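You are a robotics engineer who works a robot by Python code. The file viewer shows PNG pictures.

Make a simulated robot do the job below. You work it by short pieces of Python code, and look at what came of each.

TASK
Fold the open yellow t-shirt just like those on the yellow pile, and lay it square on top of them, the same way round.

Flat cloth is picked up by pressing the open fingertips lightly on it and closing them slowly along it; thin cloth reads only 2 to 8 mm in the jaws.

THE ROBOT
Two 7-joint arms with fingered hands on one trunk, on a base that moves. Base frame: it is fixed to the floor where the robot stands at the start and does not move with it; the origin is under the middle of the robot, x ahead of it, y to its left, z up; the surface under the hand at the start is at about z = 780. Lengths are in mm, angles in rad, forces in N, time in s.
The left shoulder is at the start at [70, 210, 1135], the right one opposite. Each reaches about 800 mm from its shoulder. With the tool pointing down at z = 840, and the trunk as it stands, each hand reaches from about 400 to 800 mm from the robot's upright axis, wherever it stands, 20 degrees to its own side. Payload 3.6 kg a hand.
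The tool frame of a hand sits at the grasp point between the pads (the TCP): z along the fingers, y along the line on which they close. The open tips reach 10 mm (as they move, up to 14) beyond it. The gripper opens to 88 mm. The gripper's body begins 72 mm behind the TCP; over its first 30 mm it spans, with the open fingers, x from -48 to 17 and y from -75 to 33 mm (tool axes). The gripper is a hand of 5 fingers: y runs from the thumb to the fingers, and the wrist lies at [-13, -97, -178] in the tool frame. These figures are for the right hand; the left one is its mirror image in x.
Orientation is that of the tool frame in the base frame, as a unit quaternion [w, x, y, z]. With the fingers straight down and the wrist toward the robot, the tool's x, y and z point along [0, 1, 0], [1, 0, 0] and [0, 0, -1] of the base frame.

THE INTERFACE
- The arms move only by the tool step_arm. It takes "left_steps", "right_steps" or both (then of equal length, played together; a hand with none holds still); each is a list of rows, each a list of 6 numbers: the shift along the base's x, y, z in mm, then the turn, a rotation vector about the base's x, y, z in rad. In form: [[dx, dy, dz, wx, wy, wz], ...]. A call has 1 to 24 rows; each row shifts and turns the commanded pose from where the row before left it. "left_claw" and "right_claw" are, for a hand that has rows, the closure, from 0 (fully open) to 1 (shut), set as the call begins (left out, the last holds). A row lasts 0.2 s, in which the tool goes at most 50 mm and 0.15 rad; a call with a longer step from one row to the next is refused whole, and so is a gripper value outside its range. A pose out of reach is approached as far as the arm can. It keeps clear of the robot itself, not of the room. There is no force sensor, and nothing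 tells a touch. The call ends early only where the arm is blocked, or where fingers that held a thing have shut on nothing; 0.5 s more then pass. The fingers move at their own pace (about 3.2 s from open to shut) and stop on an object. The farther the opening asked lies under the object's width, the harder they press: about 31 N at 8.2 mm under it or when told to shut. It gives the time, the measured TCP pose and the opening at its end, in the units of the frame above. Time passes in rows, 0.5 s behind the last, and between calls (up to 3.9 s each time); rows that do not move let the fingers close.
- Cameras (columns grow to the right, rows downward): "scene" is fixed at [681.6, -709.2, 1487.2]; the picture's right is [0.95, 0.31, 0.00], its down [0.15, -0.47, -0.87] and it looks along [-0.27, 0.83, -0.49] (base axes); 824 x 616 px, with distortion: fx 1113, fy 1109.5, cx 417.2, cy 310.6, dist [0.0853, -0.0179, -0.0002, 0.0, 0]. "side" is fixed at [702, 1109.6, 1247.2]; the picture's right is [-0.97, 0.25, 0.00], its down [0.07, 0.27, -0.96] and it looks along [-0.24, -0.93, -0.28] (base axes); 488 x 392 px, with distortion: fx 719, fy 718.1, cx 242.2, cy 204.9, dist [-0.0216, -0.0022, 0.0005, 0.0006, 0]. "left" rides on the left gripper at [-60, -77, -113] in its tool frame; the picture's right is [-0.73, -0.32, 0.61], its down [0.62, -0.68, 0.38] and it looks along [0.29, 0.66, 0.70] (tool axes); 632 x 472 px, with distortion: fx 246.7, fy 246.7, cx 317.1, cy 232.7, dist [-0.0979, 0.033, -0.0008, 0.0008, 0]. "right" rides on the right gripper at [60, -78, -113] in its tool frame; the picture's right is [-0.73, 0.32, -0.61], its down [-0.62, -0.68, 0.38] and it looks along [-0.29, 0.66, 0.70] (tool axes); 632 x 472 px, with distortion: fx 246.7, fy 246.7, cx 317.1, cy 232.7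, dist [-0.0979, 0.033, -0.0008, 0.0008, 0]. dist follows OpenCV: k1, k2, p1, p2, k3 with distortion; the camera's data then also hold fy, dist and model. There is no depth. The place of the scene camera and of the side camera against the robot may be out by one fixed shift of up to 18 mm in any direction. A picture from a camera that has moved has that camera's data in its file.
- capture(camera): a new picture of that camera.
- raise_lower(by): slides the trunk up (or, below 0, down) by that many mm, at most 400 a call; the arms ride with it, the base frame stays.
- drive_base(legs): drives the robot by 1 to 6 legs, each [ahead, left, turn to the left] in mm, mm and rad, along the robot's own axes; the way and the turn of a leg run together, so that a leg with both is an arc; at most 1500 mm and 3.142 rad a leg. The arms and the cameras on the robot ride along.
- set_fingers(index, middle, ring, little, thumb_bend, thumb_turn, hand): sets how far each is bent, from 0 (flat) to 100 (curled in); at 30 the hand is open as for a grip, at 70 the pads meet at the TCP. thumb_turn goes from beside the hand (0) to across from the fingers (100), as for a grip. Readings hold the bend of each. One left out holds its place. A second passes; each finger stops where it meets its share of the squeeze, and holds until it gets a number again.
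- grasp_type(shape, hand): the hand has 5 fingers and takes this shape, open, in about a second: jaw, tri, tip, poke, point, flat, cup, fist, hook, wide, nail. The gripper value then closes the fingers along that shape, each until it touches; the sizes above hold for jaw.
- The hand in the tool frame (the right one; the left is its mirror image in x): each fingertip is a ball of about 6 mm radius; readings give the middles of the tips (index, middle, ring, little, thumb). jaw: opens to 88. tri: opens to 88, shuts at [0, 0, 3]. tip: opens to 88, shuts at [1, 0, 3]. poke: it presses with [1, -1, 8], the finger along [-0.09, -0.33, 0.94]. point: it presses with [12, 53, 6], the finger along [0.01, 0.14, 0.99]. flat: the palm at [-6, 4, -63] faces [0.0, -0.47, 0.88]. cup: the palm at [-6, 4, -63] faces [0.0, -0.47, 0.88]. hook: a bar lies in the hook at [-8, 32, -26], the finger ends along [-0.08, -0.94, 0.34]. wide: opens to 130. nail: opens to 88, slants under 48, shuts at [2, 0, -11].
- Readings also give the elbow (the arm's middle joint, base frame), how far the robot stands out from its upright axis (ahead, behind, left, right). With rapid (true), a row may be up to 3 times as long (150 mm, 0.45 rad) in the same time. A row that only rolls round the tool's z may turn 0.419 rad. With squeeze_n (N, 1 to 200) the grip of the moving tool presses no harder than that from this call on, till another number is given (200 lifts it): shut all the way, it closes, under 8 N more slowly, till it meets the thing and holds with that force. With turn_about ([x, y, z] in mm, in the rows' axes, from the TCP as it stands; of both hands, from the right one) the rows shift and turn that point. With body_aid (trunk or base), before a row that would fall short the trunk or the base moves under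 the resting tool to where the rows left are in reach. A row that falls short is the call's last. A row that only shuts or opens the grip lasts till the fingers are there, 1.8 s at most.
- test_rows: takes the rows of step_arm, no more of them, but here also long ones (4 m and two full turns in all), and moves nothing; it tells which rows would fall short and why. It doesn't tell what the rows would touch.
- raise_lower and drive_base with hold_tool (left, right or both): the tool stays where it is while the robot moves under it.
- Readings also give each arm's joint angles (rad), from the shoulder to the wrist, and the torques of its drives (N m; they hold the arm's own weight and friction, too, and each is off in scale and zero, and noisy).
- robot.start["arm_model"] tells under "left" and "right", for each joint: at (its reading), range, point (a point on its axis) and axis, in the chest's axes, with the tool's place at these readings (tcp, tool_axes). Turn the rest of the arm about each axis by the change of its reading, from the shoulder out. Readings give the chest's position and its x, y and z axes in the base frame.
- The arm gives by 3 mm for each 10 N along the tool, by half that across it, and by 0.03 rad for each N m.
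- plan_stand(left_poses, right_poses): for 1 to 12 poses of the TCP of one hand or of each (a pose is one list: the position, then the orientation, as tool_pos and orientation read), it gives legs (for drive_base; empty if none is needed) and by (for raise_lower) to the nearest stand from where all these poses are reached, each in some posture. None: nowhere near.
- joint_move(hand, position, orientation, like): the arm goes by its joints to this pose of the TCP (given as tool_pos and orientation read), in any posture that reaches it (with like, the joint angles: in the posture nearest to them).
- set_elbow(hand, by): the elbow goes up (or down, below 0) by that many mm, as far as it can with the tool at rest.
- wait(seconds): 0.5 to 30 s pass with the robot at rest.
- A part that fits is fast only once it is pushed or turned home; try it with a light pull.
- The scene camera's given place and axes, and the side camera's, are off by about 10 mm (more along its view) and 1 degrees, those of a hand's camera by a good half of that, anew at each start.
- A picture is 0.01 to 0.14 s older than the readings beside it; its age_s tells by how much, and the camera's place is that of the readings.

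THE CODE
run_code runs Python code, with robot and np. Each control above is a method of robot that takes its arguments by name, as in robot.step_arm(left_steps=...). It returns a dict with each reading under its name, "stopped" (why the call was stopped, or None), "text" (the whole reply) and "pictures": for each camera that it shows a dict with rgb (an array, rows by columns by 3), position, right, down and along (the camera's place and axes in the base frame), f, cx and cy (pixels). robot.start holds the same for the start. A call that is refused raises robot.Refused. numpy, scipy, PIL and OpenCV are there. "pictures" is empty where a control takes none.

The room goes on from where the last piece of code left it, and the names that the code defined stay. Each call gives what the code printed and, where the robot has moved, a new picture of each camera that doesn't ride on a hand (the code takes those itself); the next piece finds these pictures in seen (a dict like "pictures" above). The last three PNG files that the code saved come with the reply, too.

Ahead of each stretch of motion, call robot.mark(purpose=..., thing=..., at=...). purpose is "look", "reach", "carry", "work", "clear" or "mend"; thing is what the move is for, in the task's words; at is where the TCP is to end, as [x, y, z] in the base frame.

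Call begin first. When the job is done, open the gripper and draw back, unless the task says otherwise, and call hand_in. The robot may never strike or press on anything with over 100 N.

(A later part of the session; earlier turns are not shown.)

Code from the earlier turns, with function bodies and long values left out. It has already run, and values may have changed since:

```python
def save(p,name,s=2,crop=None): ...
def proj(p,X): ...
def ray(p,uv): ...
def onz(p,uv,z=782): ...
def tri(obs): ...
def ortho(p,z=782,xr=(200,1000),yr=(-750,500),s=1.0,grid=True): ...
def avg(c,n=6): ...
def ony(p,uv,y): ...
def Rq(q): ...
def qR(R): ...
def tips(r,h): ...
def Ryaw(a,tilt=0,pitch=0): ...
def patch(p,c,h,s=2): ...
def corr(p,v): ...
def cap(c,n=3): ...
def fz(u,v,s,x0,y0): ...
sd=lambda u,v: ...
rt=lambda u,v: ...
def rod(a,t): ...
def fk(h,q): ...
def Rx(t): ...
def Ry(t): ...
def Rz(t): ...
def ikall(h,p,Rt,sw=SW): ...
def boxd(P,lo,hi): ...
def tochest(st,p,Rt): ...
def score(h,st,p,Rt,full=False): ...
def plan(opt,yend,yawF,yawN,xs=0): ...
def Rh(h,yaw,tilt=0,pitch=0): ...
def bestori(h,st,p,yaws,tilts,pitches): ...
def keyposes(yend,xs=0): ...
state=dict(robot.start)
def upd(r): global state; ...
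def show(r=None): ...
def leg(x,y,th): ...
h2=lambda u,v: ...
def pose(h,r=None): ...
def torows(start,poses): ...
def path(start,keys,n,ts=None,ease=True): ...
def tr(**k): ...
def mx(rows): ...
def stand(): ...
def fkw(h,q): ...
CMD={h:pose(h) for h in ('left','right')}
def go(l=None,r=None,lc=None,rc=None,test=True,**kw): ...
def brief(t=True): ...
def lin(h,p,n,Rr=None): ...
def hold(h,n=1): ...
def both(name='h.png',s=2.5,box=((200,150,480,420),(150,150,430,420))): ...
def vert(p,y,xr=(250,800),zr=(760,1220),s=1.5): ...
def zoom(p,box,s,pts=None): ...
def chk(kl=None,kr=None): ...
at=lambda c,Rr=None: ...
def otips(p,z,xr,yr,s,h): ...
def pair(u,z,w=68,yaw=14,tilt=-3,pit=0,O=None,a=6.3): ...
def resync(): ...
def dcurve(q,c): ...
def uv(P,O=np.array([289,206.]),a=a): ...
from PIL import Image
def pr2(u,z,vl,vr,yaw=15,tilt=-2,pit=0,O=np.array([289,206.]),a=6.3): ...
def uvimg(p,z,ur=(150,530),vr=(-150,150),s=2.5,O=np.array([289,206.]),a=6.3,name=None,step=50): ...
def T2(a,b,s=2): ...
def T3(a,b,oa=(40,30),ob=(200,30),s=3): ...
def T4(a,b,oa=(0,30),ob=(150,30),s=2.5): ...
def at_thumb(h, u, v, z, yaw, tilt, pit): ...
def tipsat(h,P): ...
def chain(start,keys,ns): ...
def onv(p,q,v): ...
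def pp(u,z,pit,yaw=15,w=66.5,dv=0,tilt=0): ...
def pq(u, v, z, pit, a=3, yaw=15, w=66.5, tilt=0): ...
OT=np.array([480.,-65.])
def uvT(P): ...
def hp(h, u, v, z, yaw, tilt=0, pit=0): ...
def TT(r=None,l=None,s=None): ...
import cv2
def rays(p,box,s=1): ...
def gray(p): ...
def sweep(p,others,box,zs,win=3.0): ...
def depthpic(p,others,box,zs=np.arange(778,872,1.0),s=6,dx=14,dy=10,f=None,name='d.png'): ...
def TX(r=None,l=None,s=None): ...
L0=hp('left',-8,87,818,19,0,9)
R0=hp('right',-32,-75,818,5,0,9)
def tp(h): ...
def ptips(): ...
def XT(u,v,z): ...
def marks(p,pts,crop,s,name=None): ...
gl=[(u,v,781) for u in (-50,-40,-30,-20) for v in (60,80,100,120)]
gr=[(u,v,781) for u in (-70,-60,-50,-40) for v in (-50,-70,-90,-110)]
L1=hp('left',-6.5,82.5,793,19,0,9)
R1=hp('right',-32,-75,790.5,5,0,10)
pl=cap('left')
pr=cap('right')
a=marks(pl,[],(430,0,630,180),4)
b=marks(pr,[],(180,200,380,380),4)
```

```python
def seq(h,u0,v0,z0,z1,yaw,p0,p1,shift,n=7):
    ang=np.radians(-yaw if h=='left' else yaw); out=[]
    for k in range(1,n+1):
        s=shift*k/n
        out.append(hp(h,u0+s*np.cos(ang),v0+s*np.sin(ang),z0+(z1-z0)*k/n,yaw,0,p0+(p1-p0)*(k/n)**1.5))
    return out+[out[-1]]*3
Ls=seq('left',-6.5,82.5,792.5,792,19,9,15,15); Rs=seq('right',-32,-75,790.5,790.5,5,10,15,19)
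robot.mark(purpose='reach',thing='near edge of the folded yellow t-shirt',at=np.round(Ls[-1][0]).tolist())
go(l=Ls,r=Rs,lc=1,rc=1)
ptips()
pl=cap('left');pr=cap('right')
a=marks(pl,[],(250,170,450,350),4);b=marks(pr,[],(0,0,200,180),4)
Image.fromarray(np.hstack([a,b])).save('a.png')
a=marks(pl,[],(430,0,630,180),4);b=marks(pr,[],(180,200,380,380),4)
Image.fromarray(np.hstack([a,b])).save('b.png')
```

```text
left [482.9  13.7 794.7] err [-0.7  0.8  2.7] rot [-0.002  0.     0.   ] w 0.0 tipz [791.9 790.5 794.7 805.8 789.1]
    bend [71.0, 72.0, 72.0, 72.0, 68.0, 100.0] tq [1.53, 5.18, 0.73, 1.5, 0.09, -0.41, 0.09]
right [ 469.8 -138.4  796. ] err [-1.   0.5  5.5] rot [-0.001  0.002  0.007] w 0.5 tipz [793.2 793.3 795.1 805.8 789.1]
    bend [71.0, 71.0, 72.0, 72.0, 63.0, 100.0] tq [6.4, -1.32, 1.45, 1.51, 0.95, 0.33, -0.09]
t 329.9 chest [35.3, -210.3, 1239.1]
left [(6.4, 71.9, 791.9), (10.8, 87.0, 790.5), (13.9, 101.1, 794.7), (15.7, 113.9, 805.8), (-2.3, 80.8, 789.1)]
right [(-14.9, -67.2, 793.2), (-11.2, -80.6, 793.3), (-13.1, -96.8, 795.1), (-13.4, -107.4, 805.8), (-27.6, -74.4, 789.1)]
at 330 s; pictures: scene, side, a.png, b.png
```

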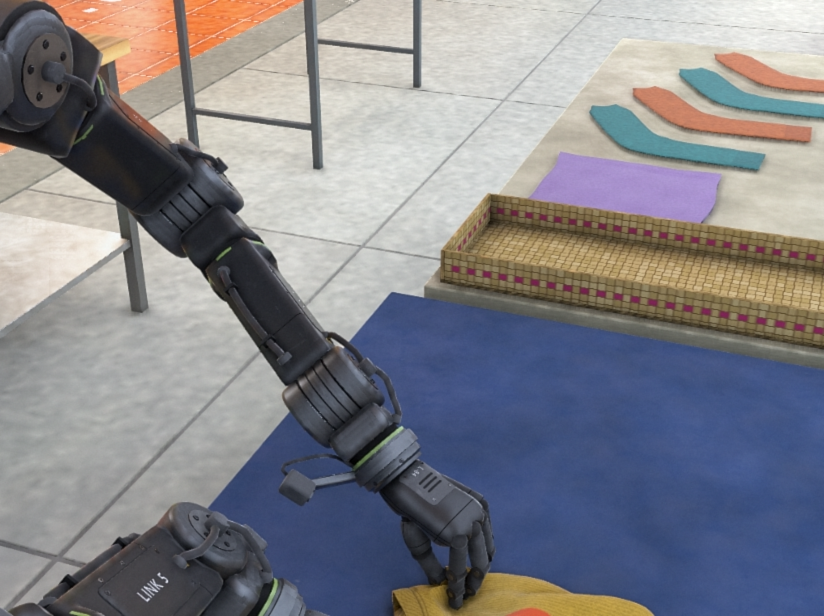

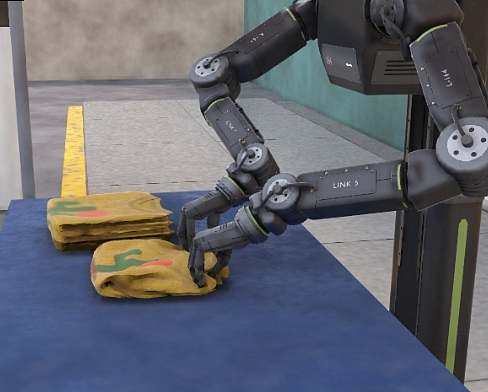

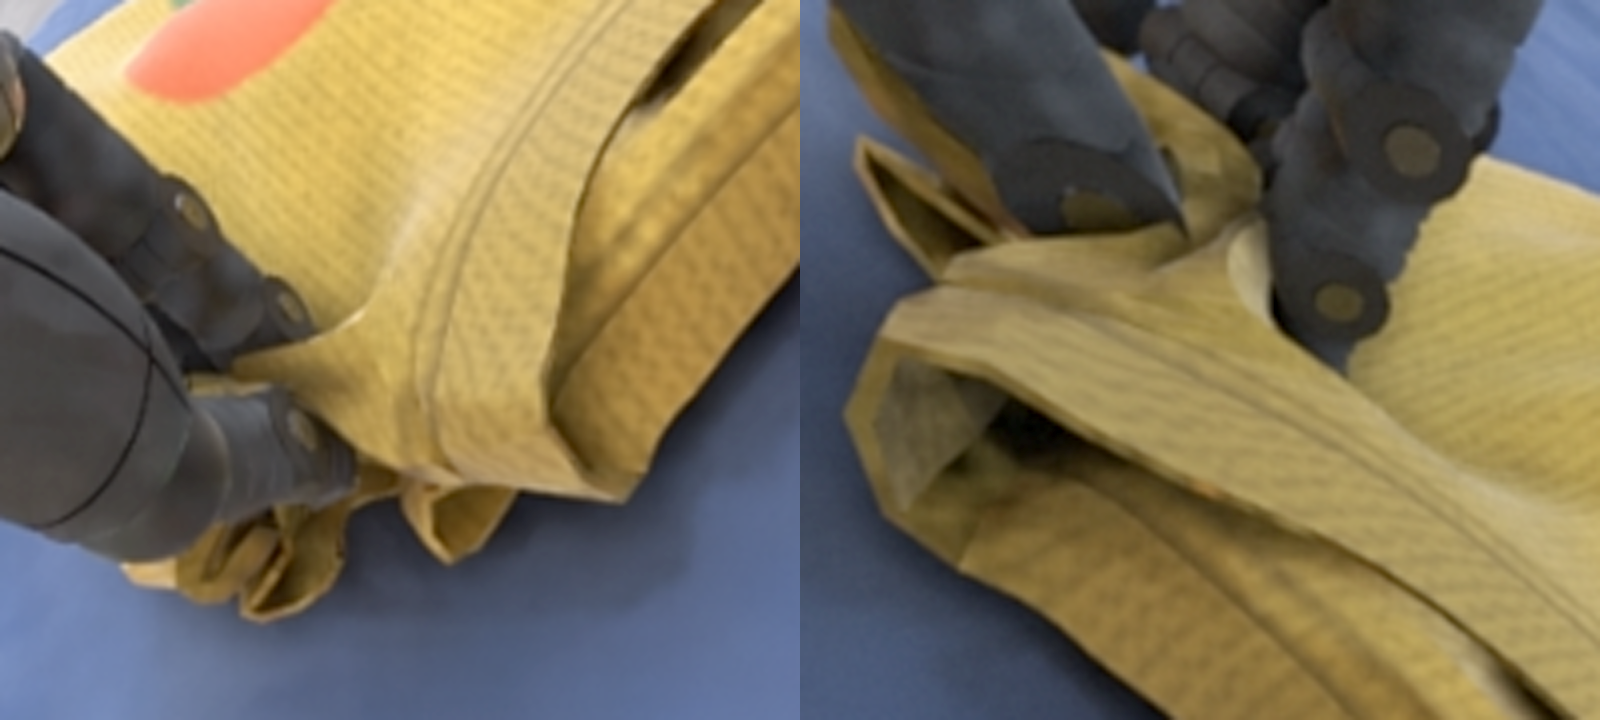

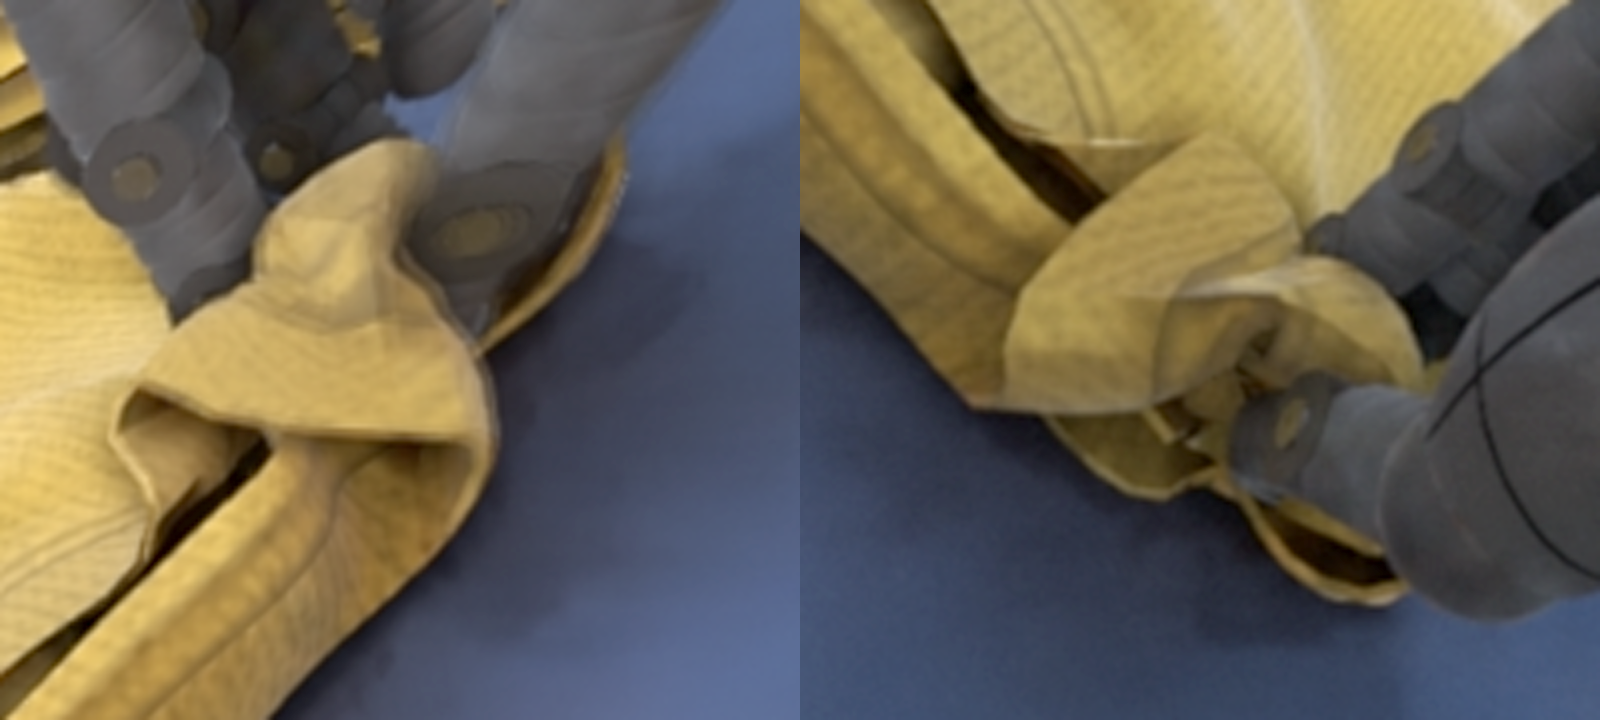

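```python
def hpc(h,du,dz,pit,dv=0):
    P,R_=CMD[h]; u,v=uvT(P)
    return hp(h,u+du,v+dv,P[2]+dz,19 if h=='left' else 5,0,pit)
robot.mark(purpose='carry',thing='folded yellow t-shirt',at=np.round(hpc('left',6,47,17)[0]).tolist())
go(l=path(CMD['left'],[hpc('left',1,18,15),hpc('left',6,47,17,-1)],6),r=path(CMD['right'],[hpc('right',1,18,15),hpc('right',6,48,17,-1)],6))
ptips()
pl=cap('left');pr=cap('right');ps=cap('side')
save(pl,'a.png',2);save(pr,'b.png',2);save(ps,'c.png',6,(70,190,270,320))
```

```text
left [489.1  14.2 839. ] err [-0.6  2.   0. ] rot [-0.001 -0.001 -0.001] w 0.0 tipz [836.3 834.8 839.  850.  833.9]
    bend [70.0, 72.0, 72.0, 72.0, 68.0, 100.0] tq [4.26, 5.54, 2.46, 3.25, -0.14, 0.68, 0.15]
right [ 474.9 -138.9  840.1] err [-1.9  0.7  1.6] rot [0.002 0.011 0.002] w 0.0 tipz [837.3 835.9 838.4 849.7 834.5]
    bend [71.0, 71.0, 72.0, 72.0, 64.0, 100.0] tq [12.47, -2.31, 5.43, 1.37, -0.43, -0.18, -0.05]
t 332.1 chest [37.1, -209.2, 1238.2]
left [(12.7, 72.0, 836.3), (17.2, 87.1, 834.8), (20.2, 101.3, 839.0), (21.6, 114.1, 850.0), (5.6, 81.6, 833.9)]
right [(-8.4, -67.2, 837.3), (-6.3, -82.1, 835.9), (-7.9, -96.4, 838.4), (-8.7, -108.2, 849.7), (-20.9, -73.3, 834.5)]
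at 333 s; pictures: scene, side, a.png, b.png, c.png
```

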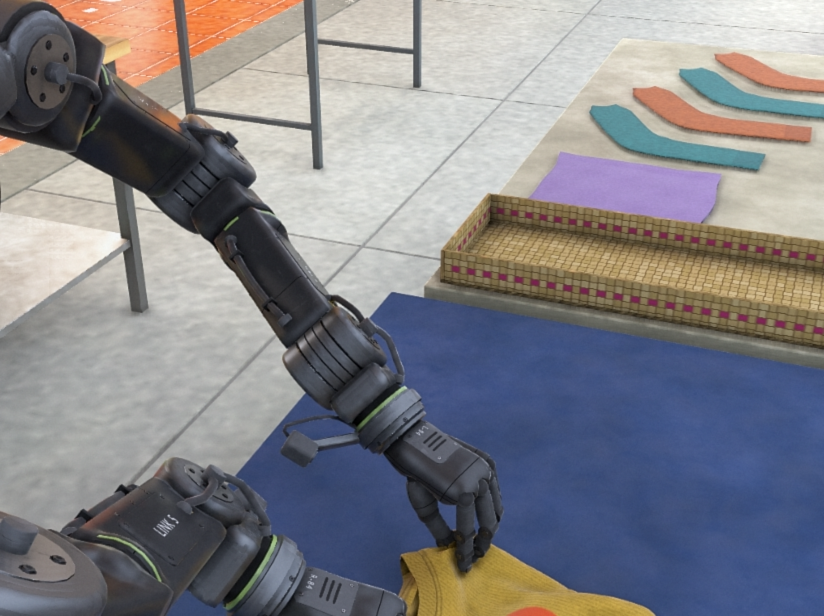

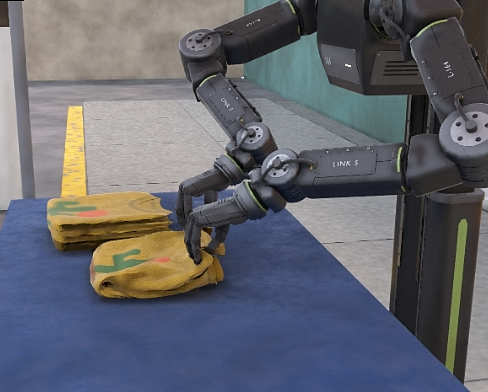

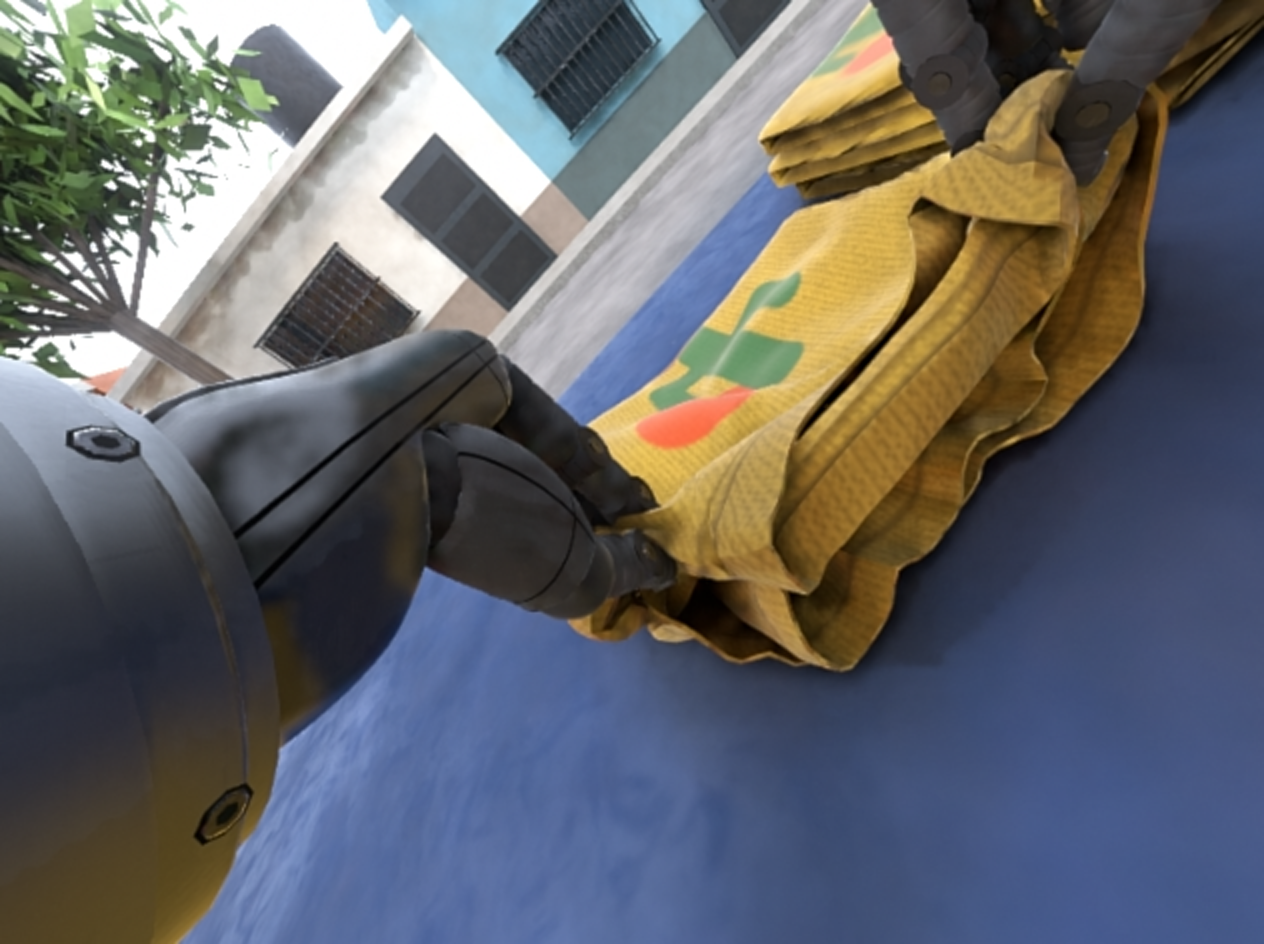

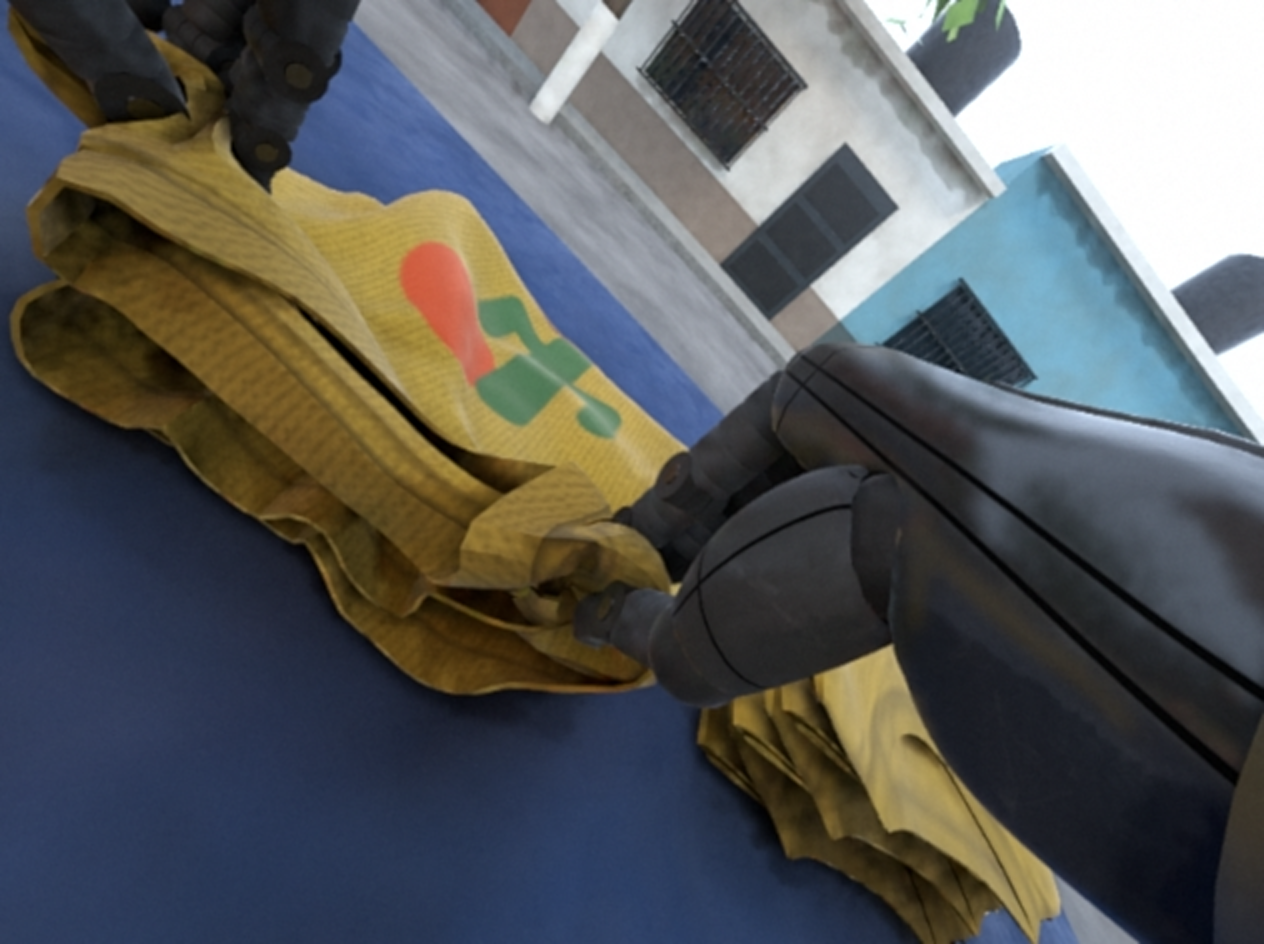

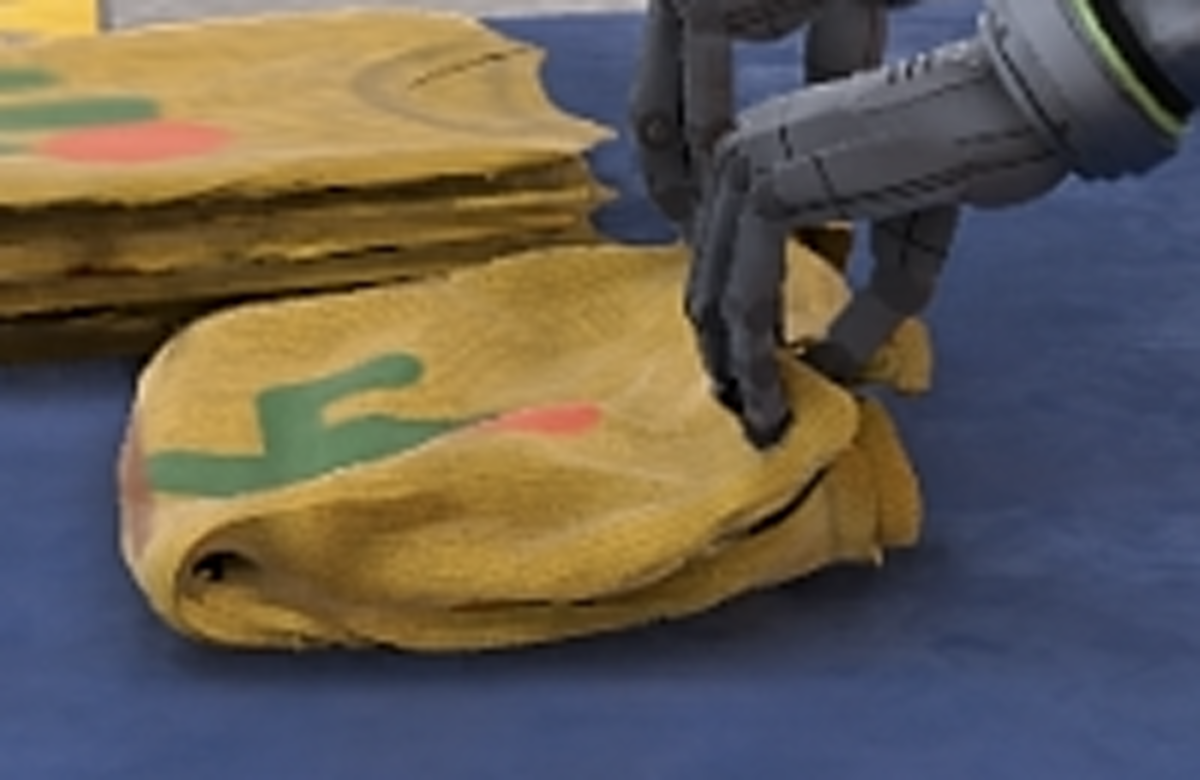

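```python
pl=cap('left',5);pr=cap('right',5)
marks(pl,[],(270,230,470,350),6,'a.png');marks(pr,[],(150,220,350,360),6,'b.png')
Z,Q,P=depthpic(pl,[pr],(290,20,600,350),s=4,dx=17,dy=12,name='c.png')
```

```text
at 333 s; pictures: a.png, b.png, c.png
```

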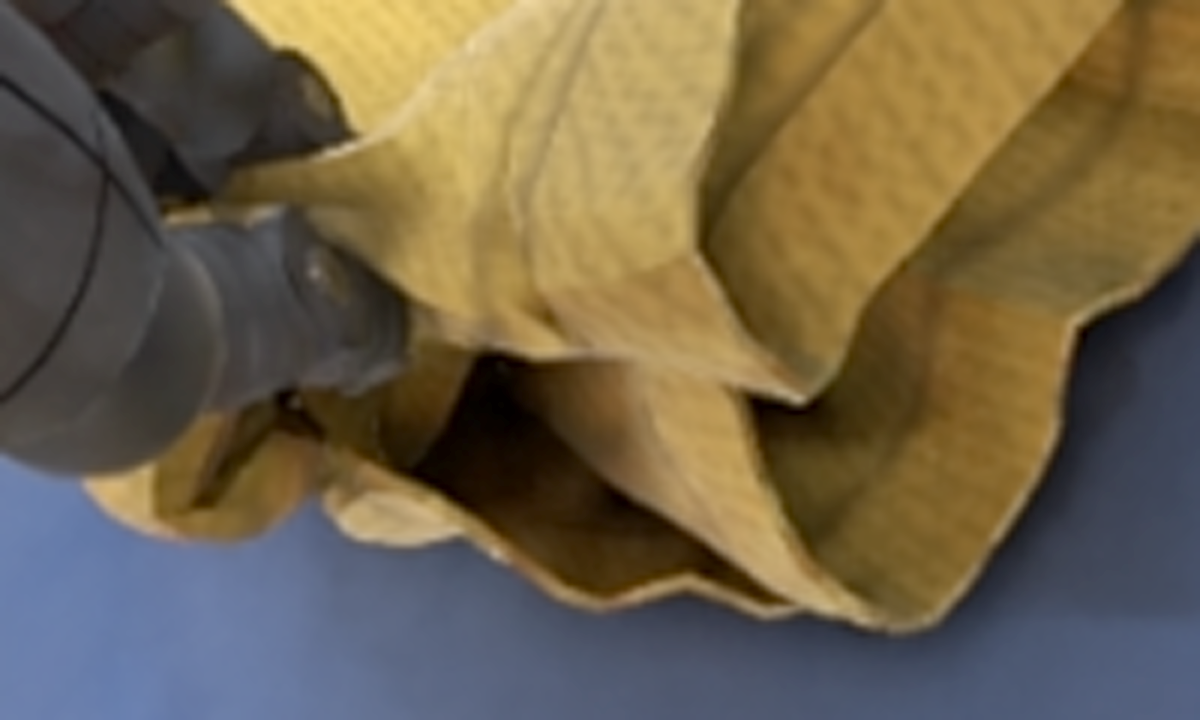

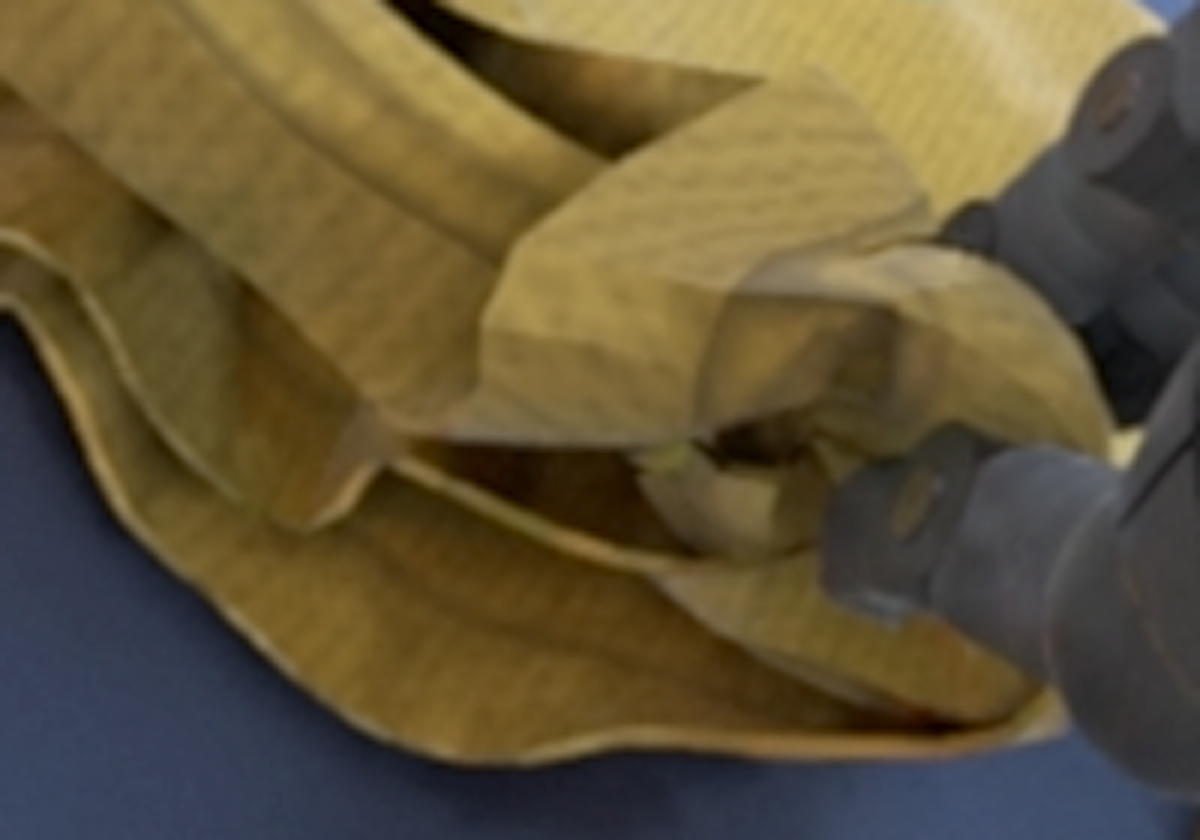

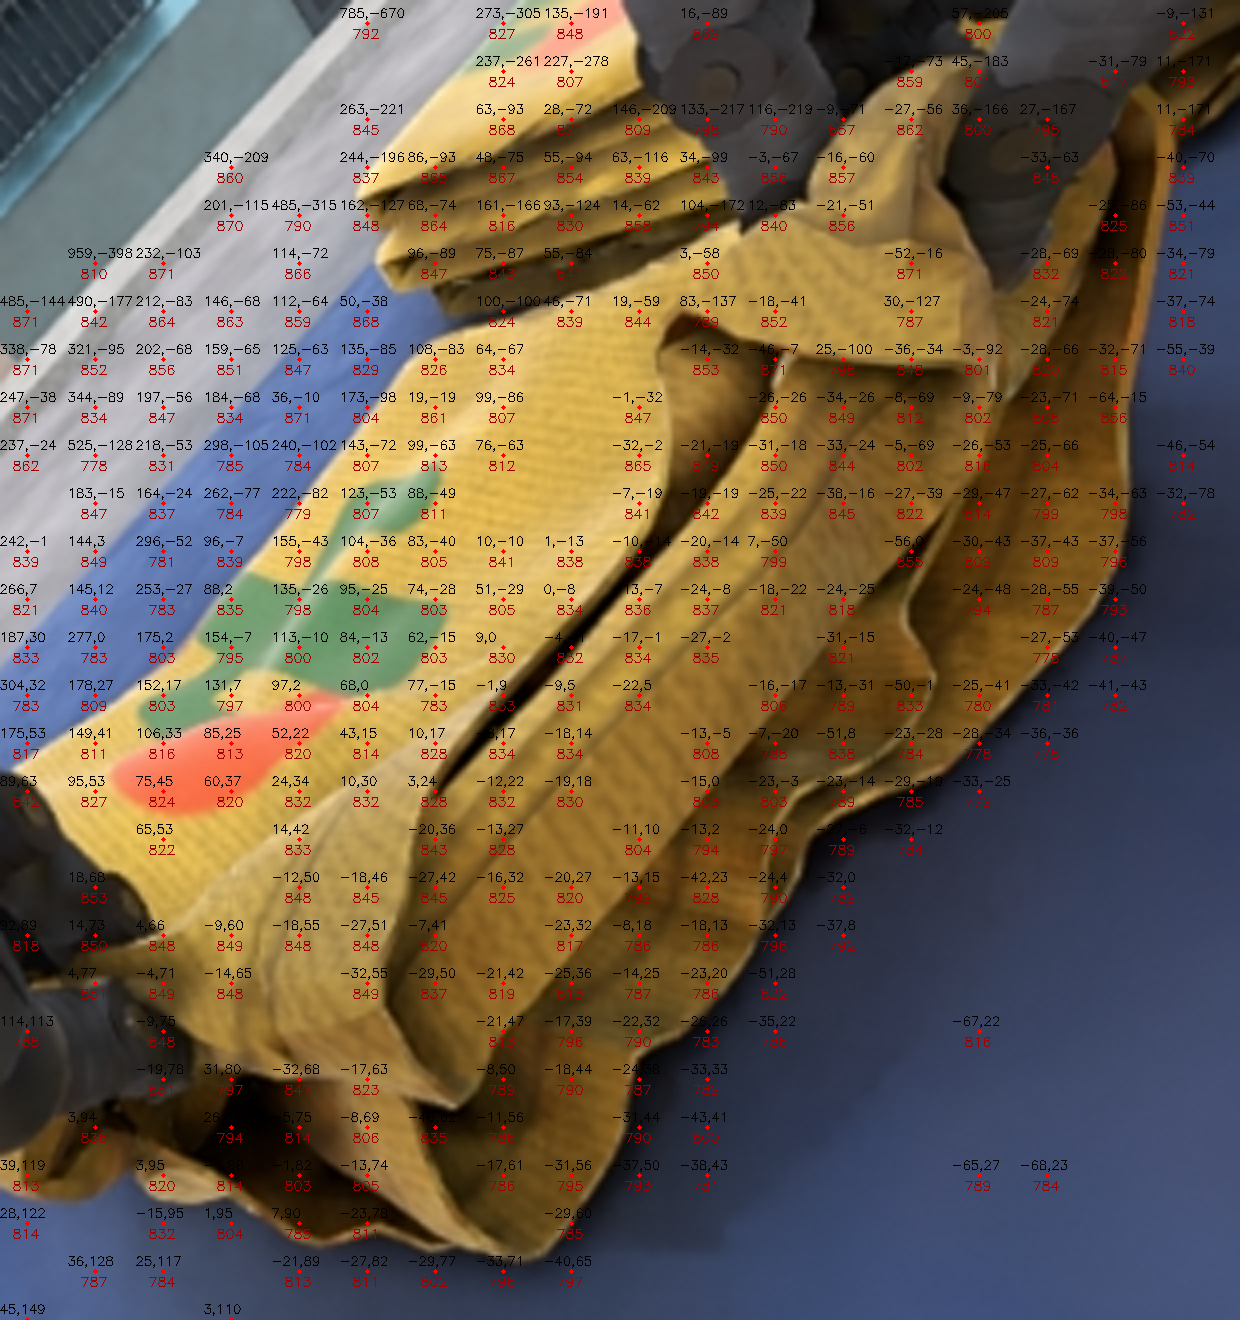

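```python
Pl,Pr=CMD['left'][0],CMD['right'][0]
d=Pl-Pr; print(np.linalg.norm(d[:2]),np.degrees(np.arctan2(-d[0],d[1])),uvT((Pl+Pr)/2))
def pT(u,v,z,pit,a,yaw=12,w=77):
    return pr2(0,z,w,-w,yaw,0,pit,O=XT(u,v,0)[:2],a=a)
keys=[pT(22,-1,900,19,-4.5),pT(52,-5,960,21,-4),pT(92,-10,1010,23,-3.5),pT(130,-18,1045,24,-3)]
Ls=path(CMD['left'],[k[0] for k in keys],14);Rs=path(CMD['right'],[k[1] for k in keys],14)
# look ahead: the rest of the way
k2=[pq(200,120,1070,24,0,12,77),pq(232,4,1070,24,3,12,77)]
L2=path(Ls[-1],[k[0] for k in k2],10);R2=path(Rs[-1],[k[1] for k in k2],10)
t=robot.test_rows(left_steps=torows(CMD['left'],Ls+L2),right_steps=torows(CMD['right'],Rs+R2));print(t['text'])
```

```text
152.3806138813973 -4.828334515735573 [3.30523895 1.1362184 ]
every row is in reach
left fingertips at the last pose, as now bent (base frame): [[728.0, -243.0, 1067.0], [729.0, -228.0, 1066.0], [729.0, -213.0, 1069.0], [728.0, -201.0, 1080.0], [720.0, -236.0, 1063.0]]
right fingertips at the last pose, as now bent (base frame): [[734.0, -385.0, 1069.0], [739.0, -399.0, 1068.0], [740.0, -413.0, 1070.0], [739.0, -426.0, 1080.0], [723.0, -393.0, 1064.0]]
at 333 s; pictures: scene, side
```

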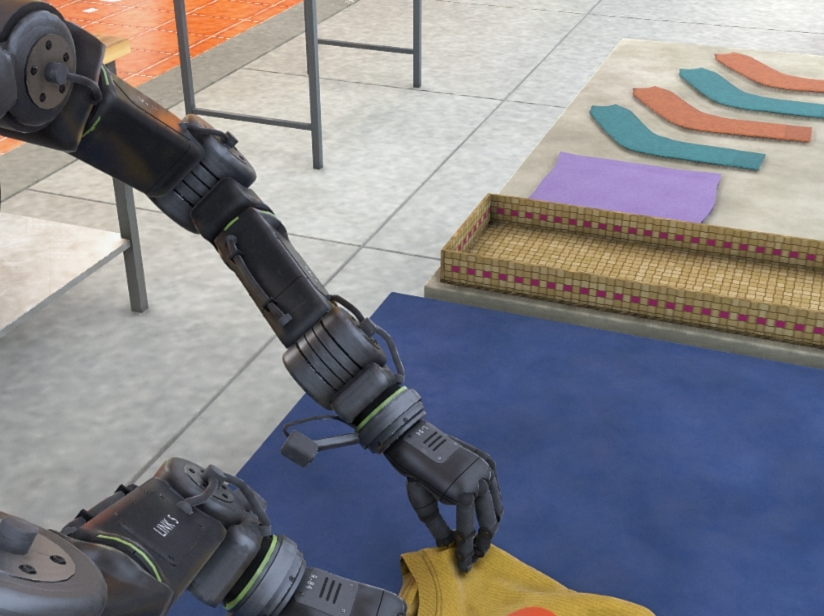

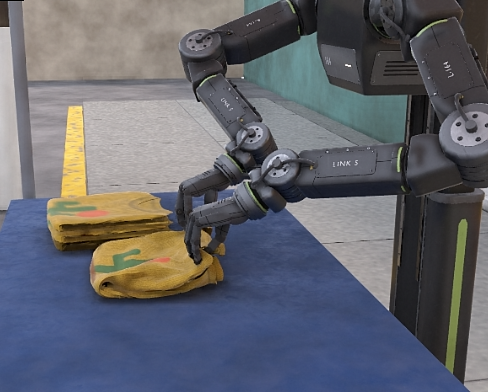

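```python
keys=[pT(22,-1,900,19,-4.5),pT(52,-5,958,21,-4),pT(84,-9,998,22.5,-3.5)]
robot.mark(purpose='carry',thing='folded yellow t-shirt',at=np.round(keys[-1][0][0]).tolist())
go(l=path(CMD['left'],[k[0] for k in keys],11),r=path(CMD['right'],[k[1] for k in keys],11))
pl=cap('left');pr=cap('right');ps=cap('side')
save(pl,'a.png',2);save(pr,'b.png',2);save(ps,'c.png',4,(30,80,290,320))
```

```text
left [568.5   9.  997.6] err [-0.6  1.7 -0.4] rot [ 0.001  0.    -0.001] w 0.0 tipz [ 995.7  993.5  997.6 1008.2  992. ]
    bend [70.0, 72.0, 72.0, 72.0, 68.0, 100.0] tq [6.51, 4.8, 3.27, 2.44, -0.29, 0.82, 0.1]
right [ 559.  -145.3  999.1] err [-0.7  1.1  1.1] rot [ 0.     0.009 -0.001] w 0.0 tipz [ 997.1  994.9  997.3 1008.4  992.4]
    bend [71.0, 71.0, 72.0, 72.0, 64.0, 100.0] tq [13.85, 0.48, 6.53, -0.48, -0.63, -0.36, -0.03]
t 335.9 chest [37.9, -209.1, 1242.2]
at 337 s; pictures: scene, side, a.png, b.png, c.png
```

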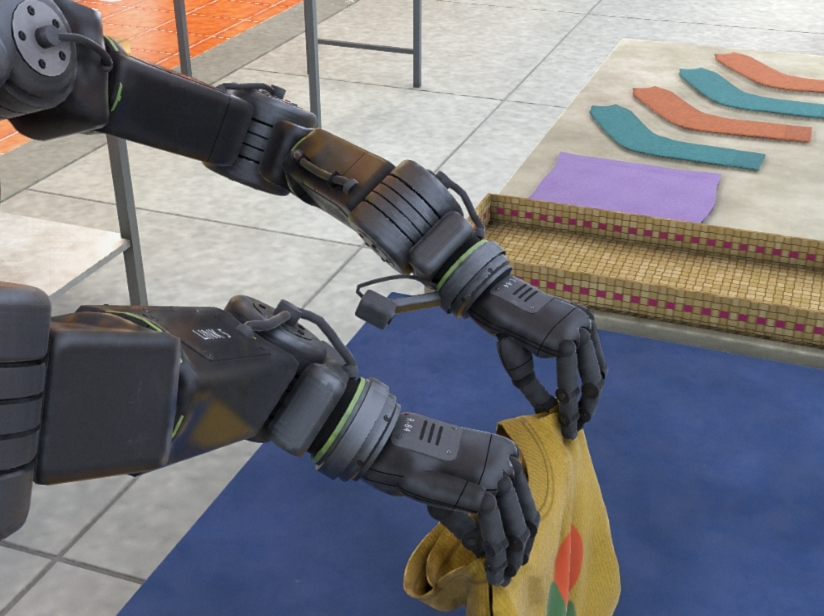

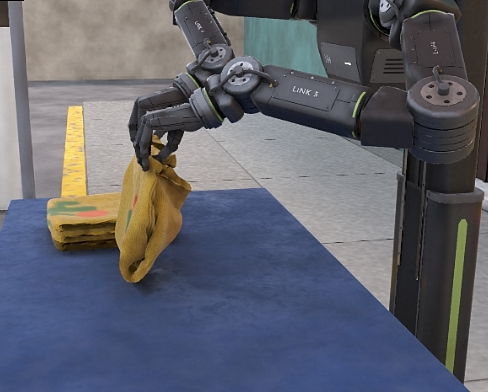

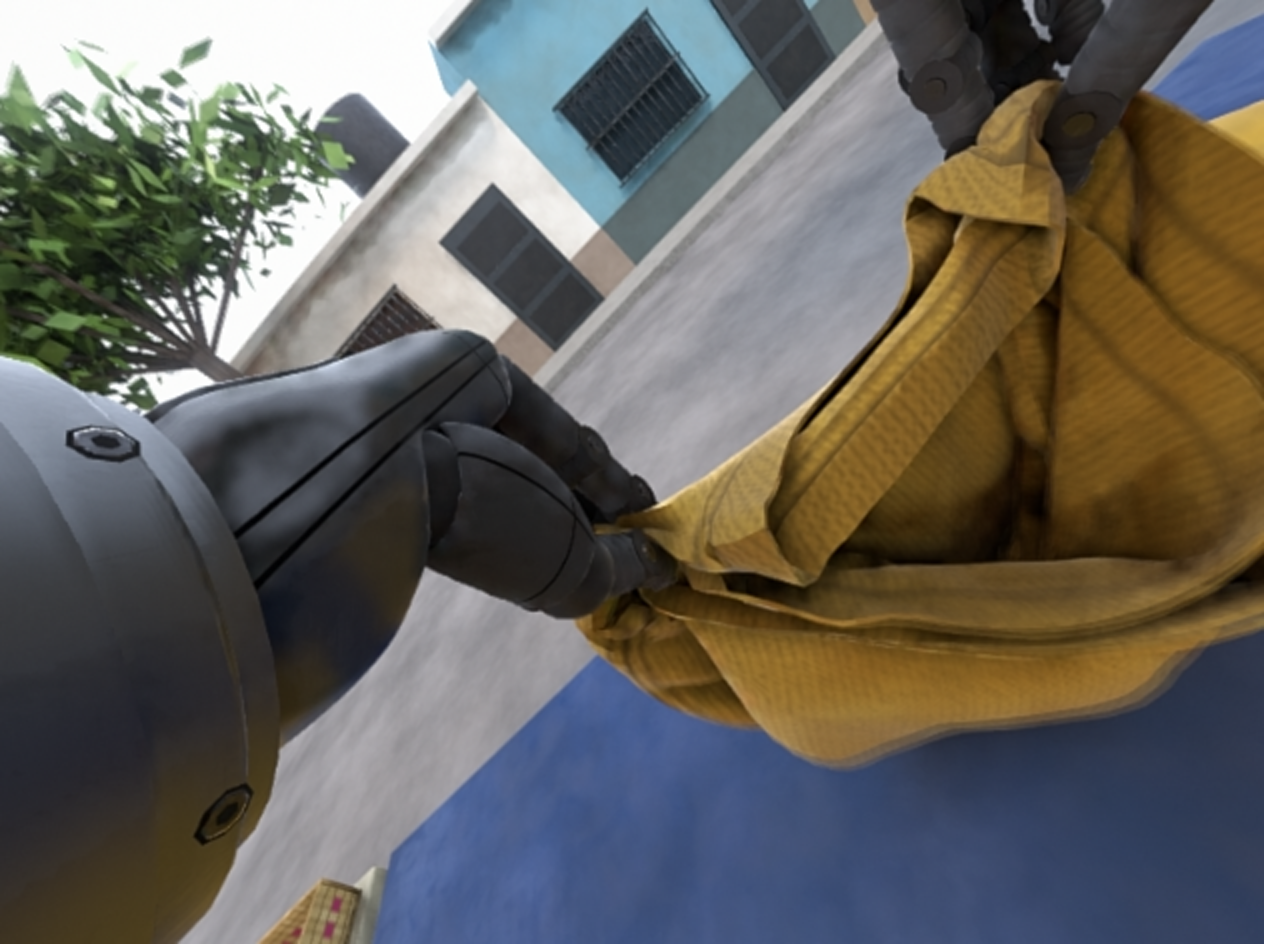

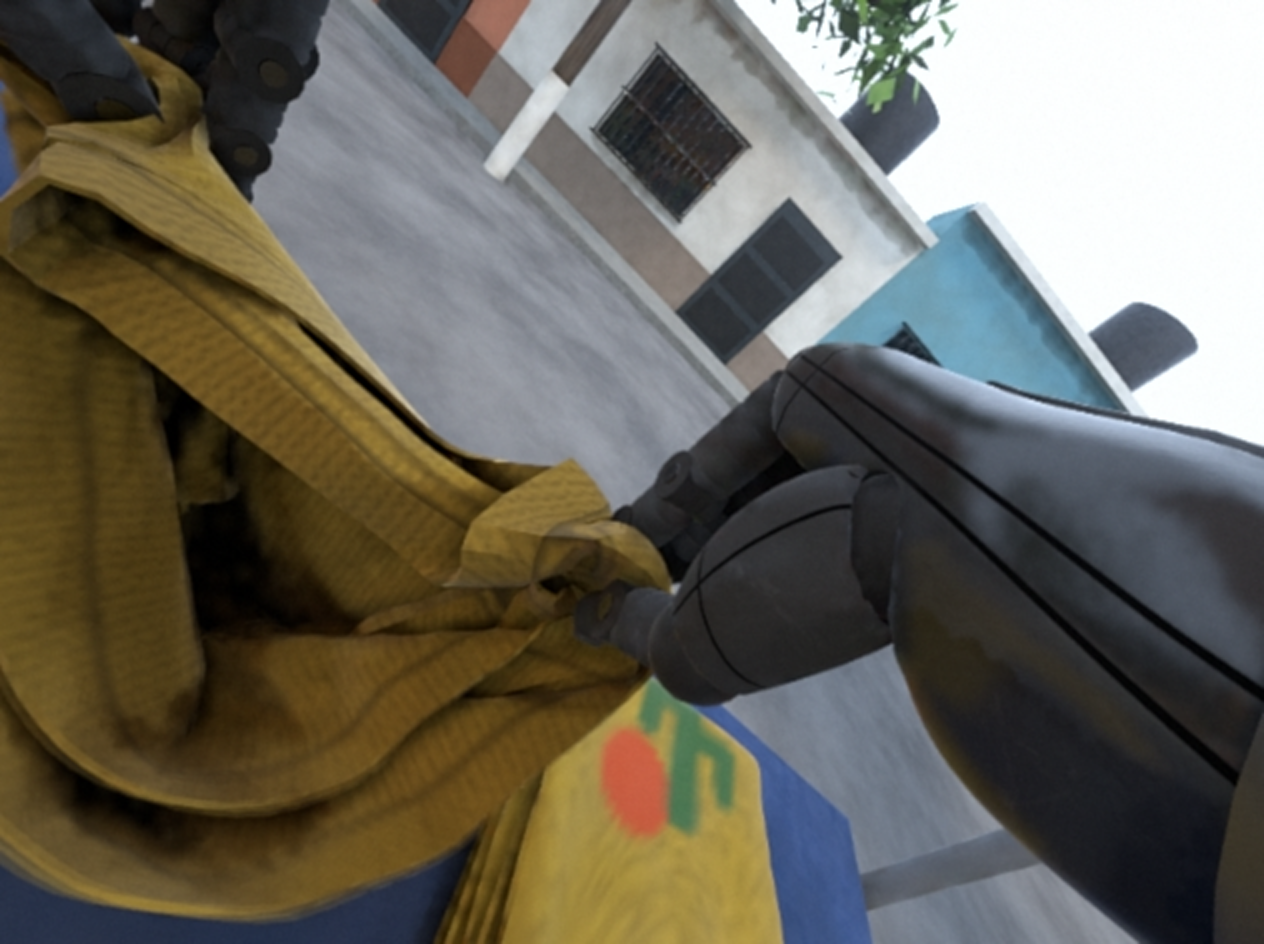

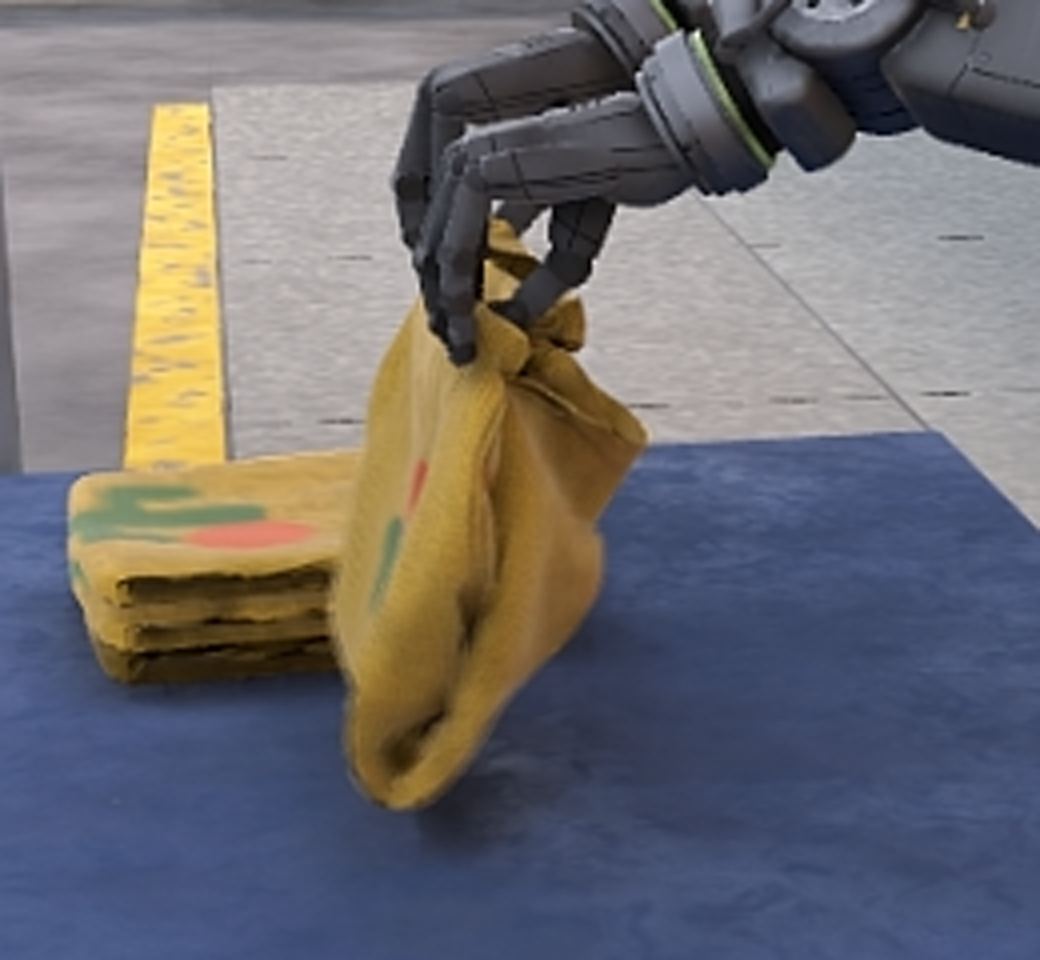

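```python
keys=[pT(108,-14,1038,24,-3),pT(145,-48,1068,24,-2),pq(222,110,1072,24,1,12,77),pq(232,4,1066,24,3,12,77)]
robot.mark(purpose='carry',thing='folded yellow t-shirt',at=np.round(keys[-1][0][0]).tolist())
go(l=path(CMD['left'],[k[0] for k in keys],18),r=path(CMD['right'],[k[1] for k in keys],18))
pl=cap('left');pr=cap('right');ps=cap('side');pc=cap('scene')
save(pl,'a.png',2);save(pr,'b.png',2);save(ps,'c.png',5,(0,60,220,280))
```

```text
left [ 726.6 -237.  1065.8] err [-0.8  1.  -0.2] rot [-0.002 -0.001  0.002] w 0.0 tipz [1064.  1061.7 1065.7 1076.2 1060. ]
    bend [70.0, 72.0, 72.0, 72.0, 68.0, 100.0] tq [13.26, -0.83, 2.14, 2.77, -0.41, 0.68, 0.12]
right [ 734.3 -390.9 1067.3] err [-1.2  0.9  1.3] rot [-0.002  0.006 -0.003] w 0.0 tipz [1065.4 1063.2 1065.6 1076.6 1060.3]
    bend [70.0, 71.0, 72.0, 72.0, 64.0, 100.0] tq [16.02, -1.45, 6.14, -1.96, -0.17, 0.0, 0.01]
t 341.7 chest [39.1, -211.6, 1239.3]
at 342 s; pictures: scene, side, a.png, b.png, c.png
```

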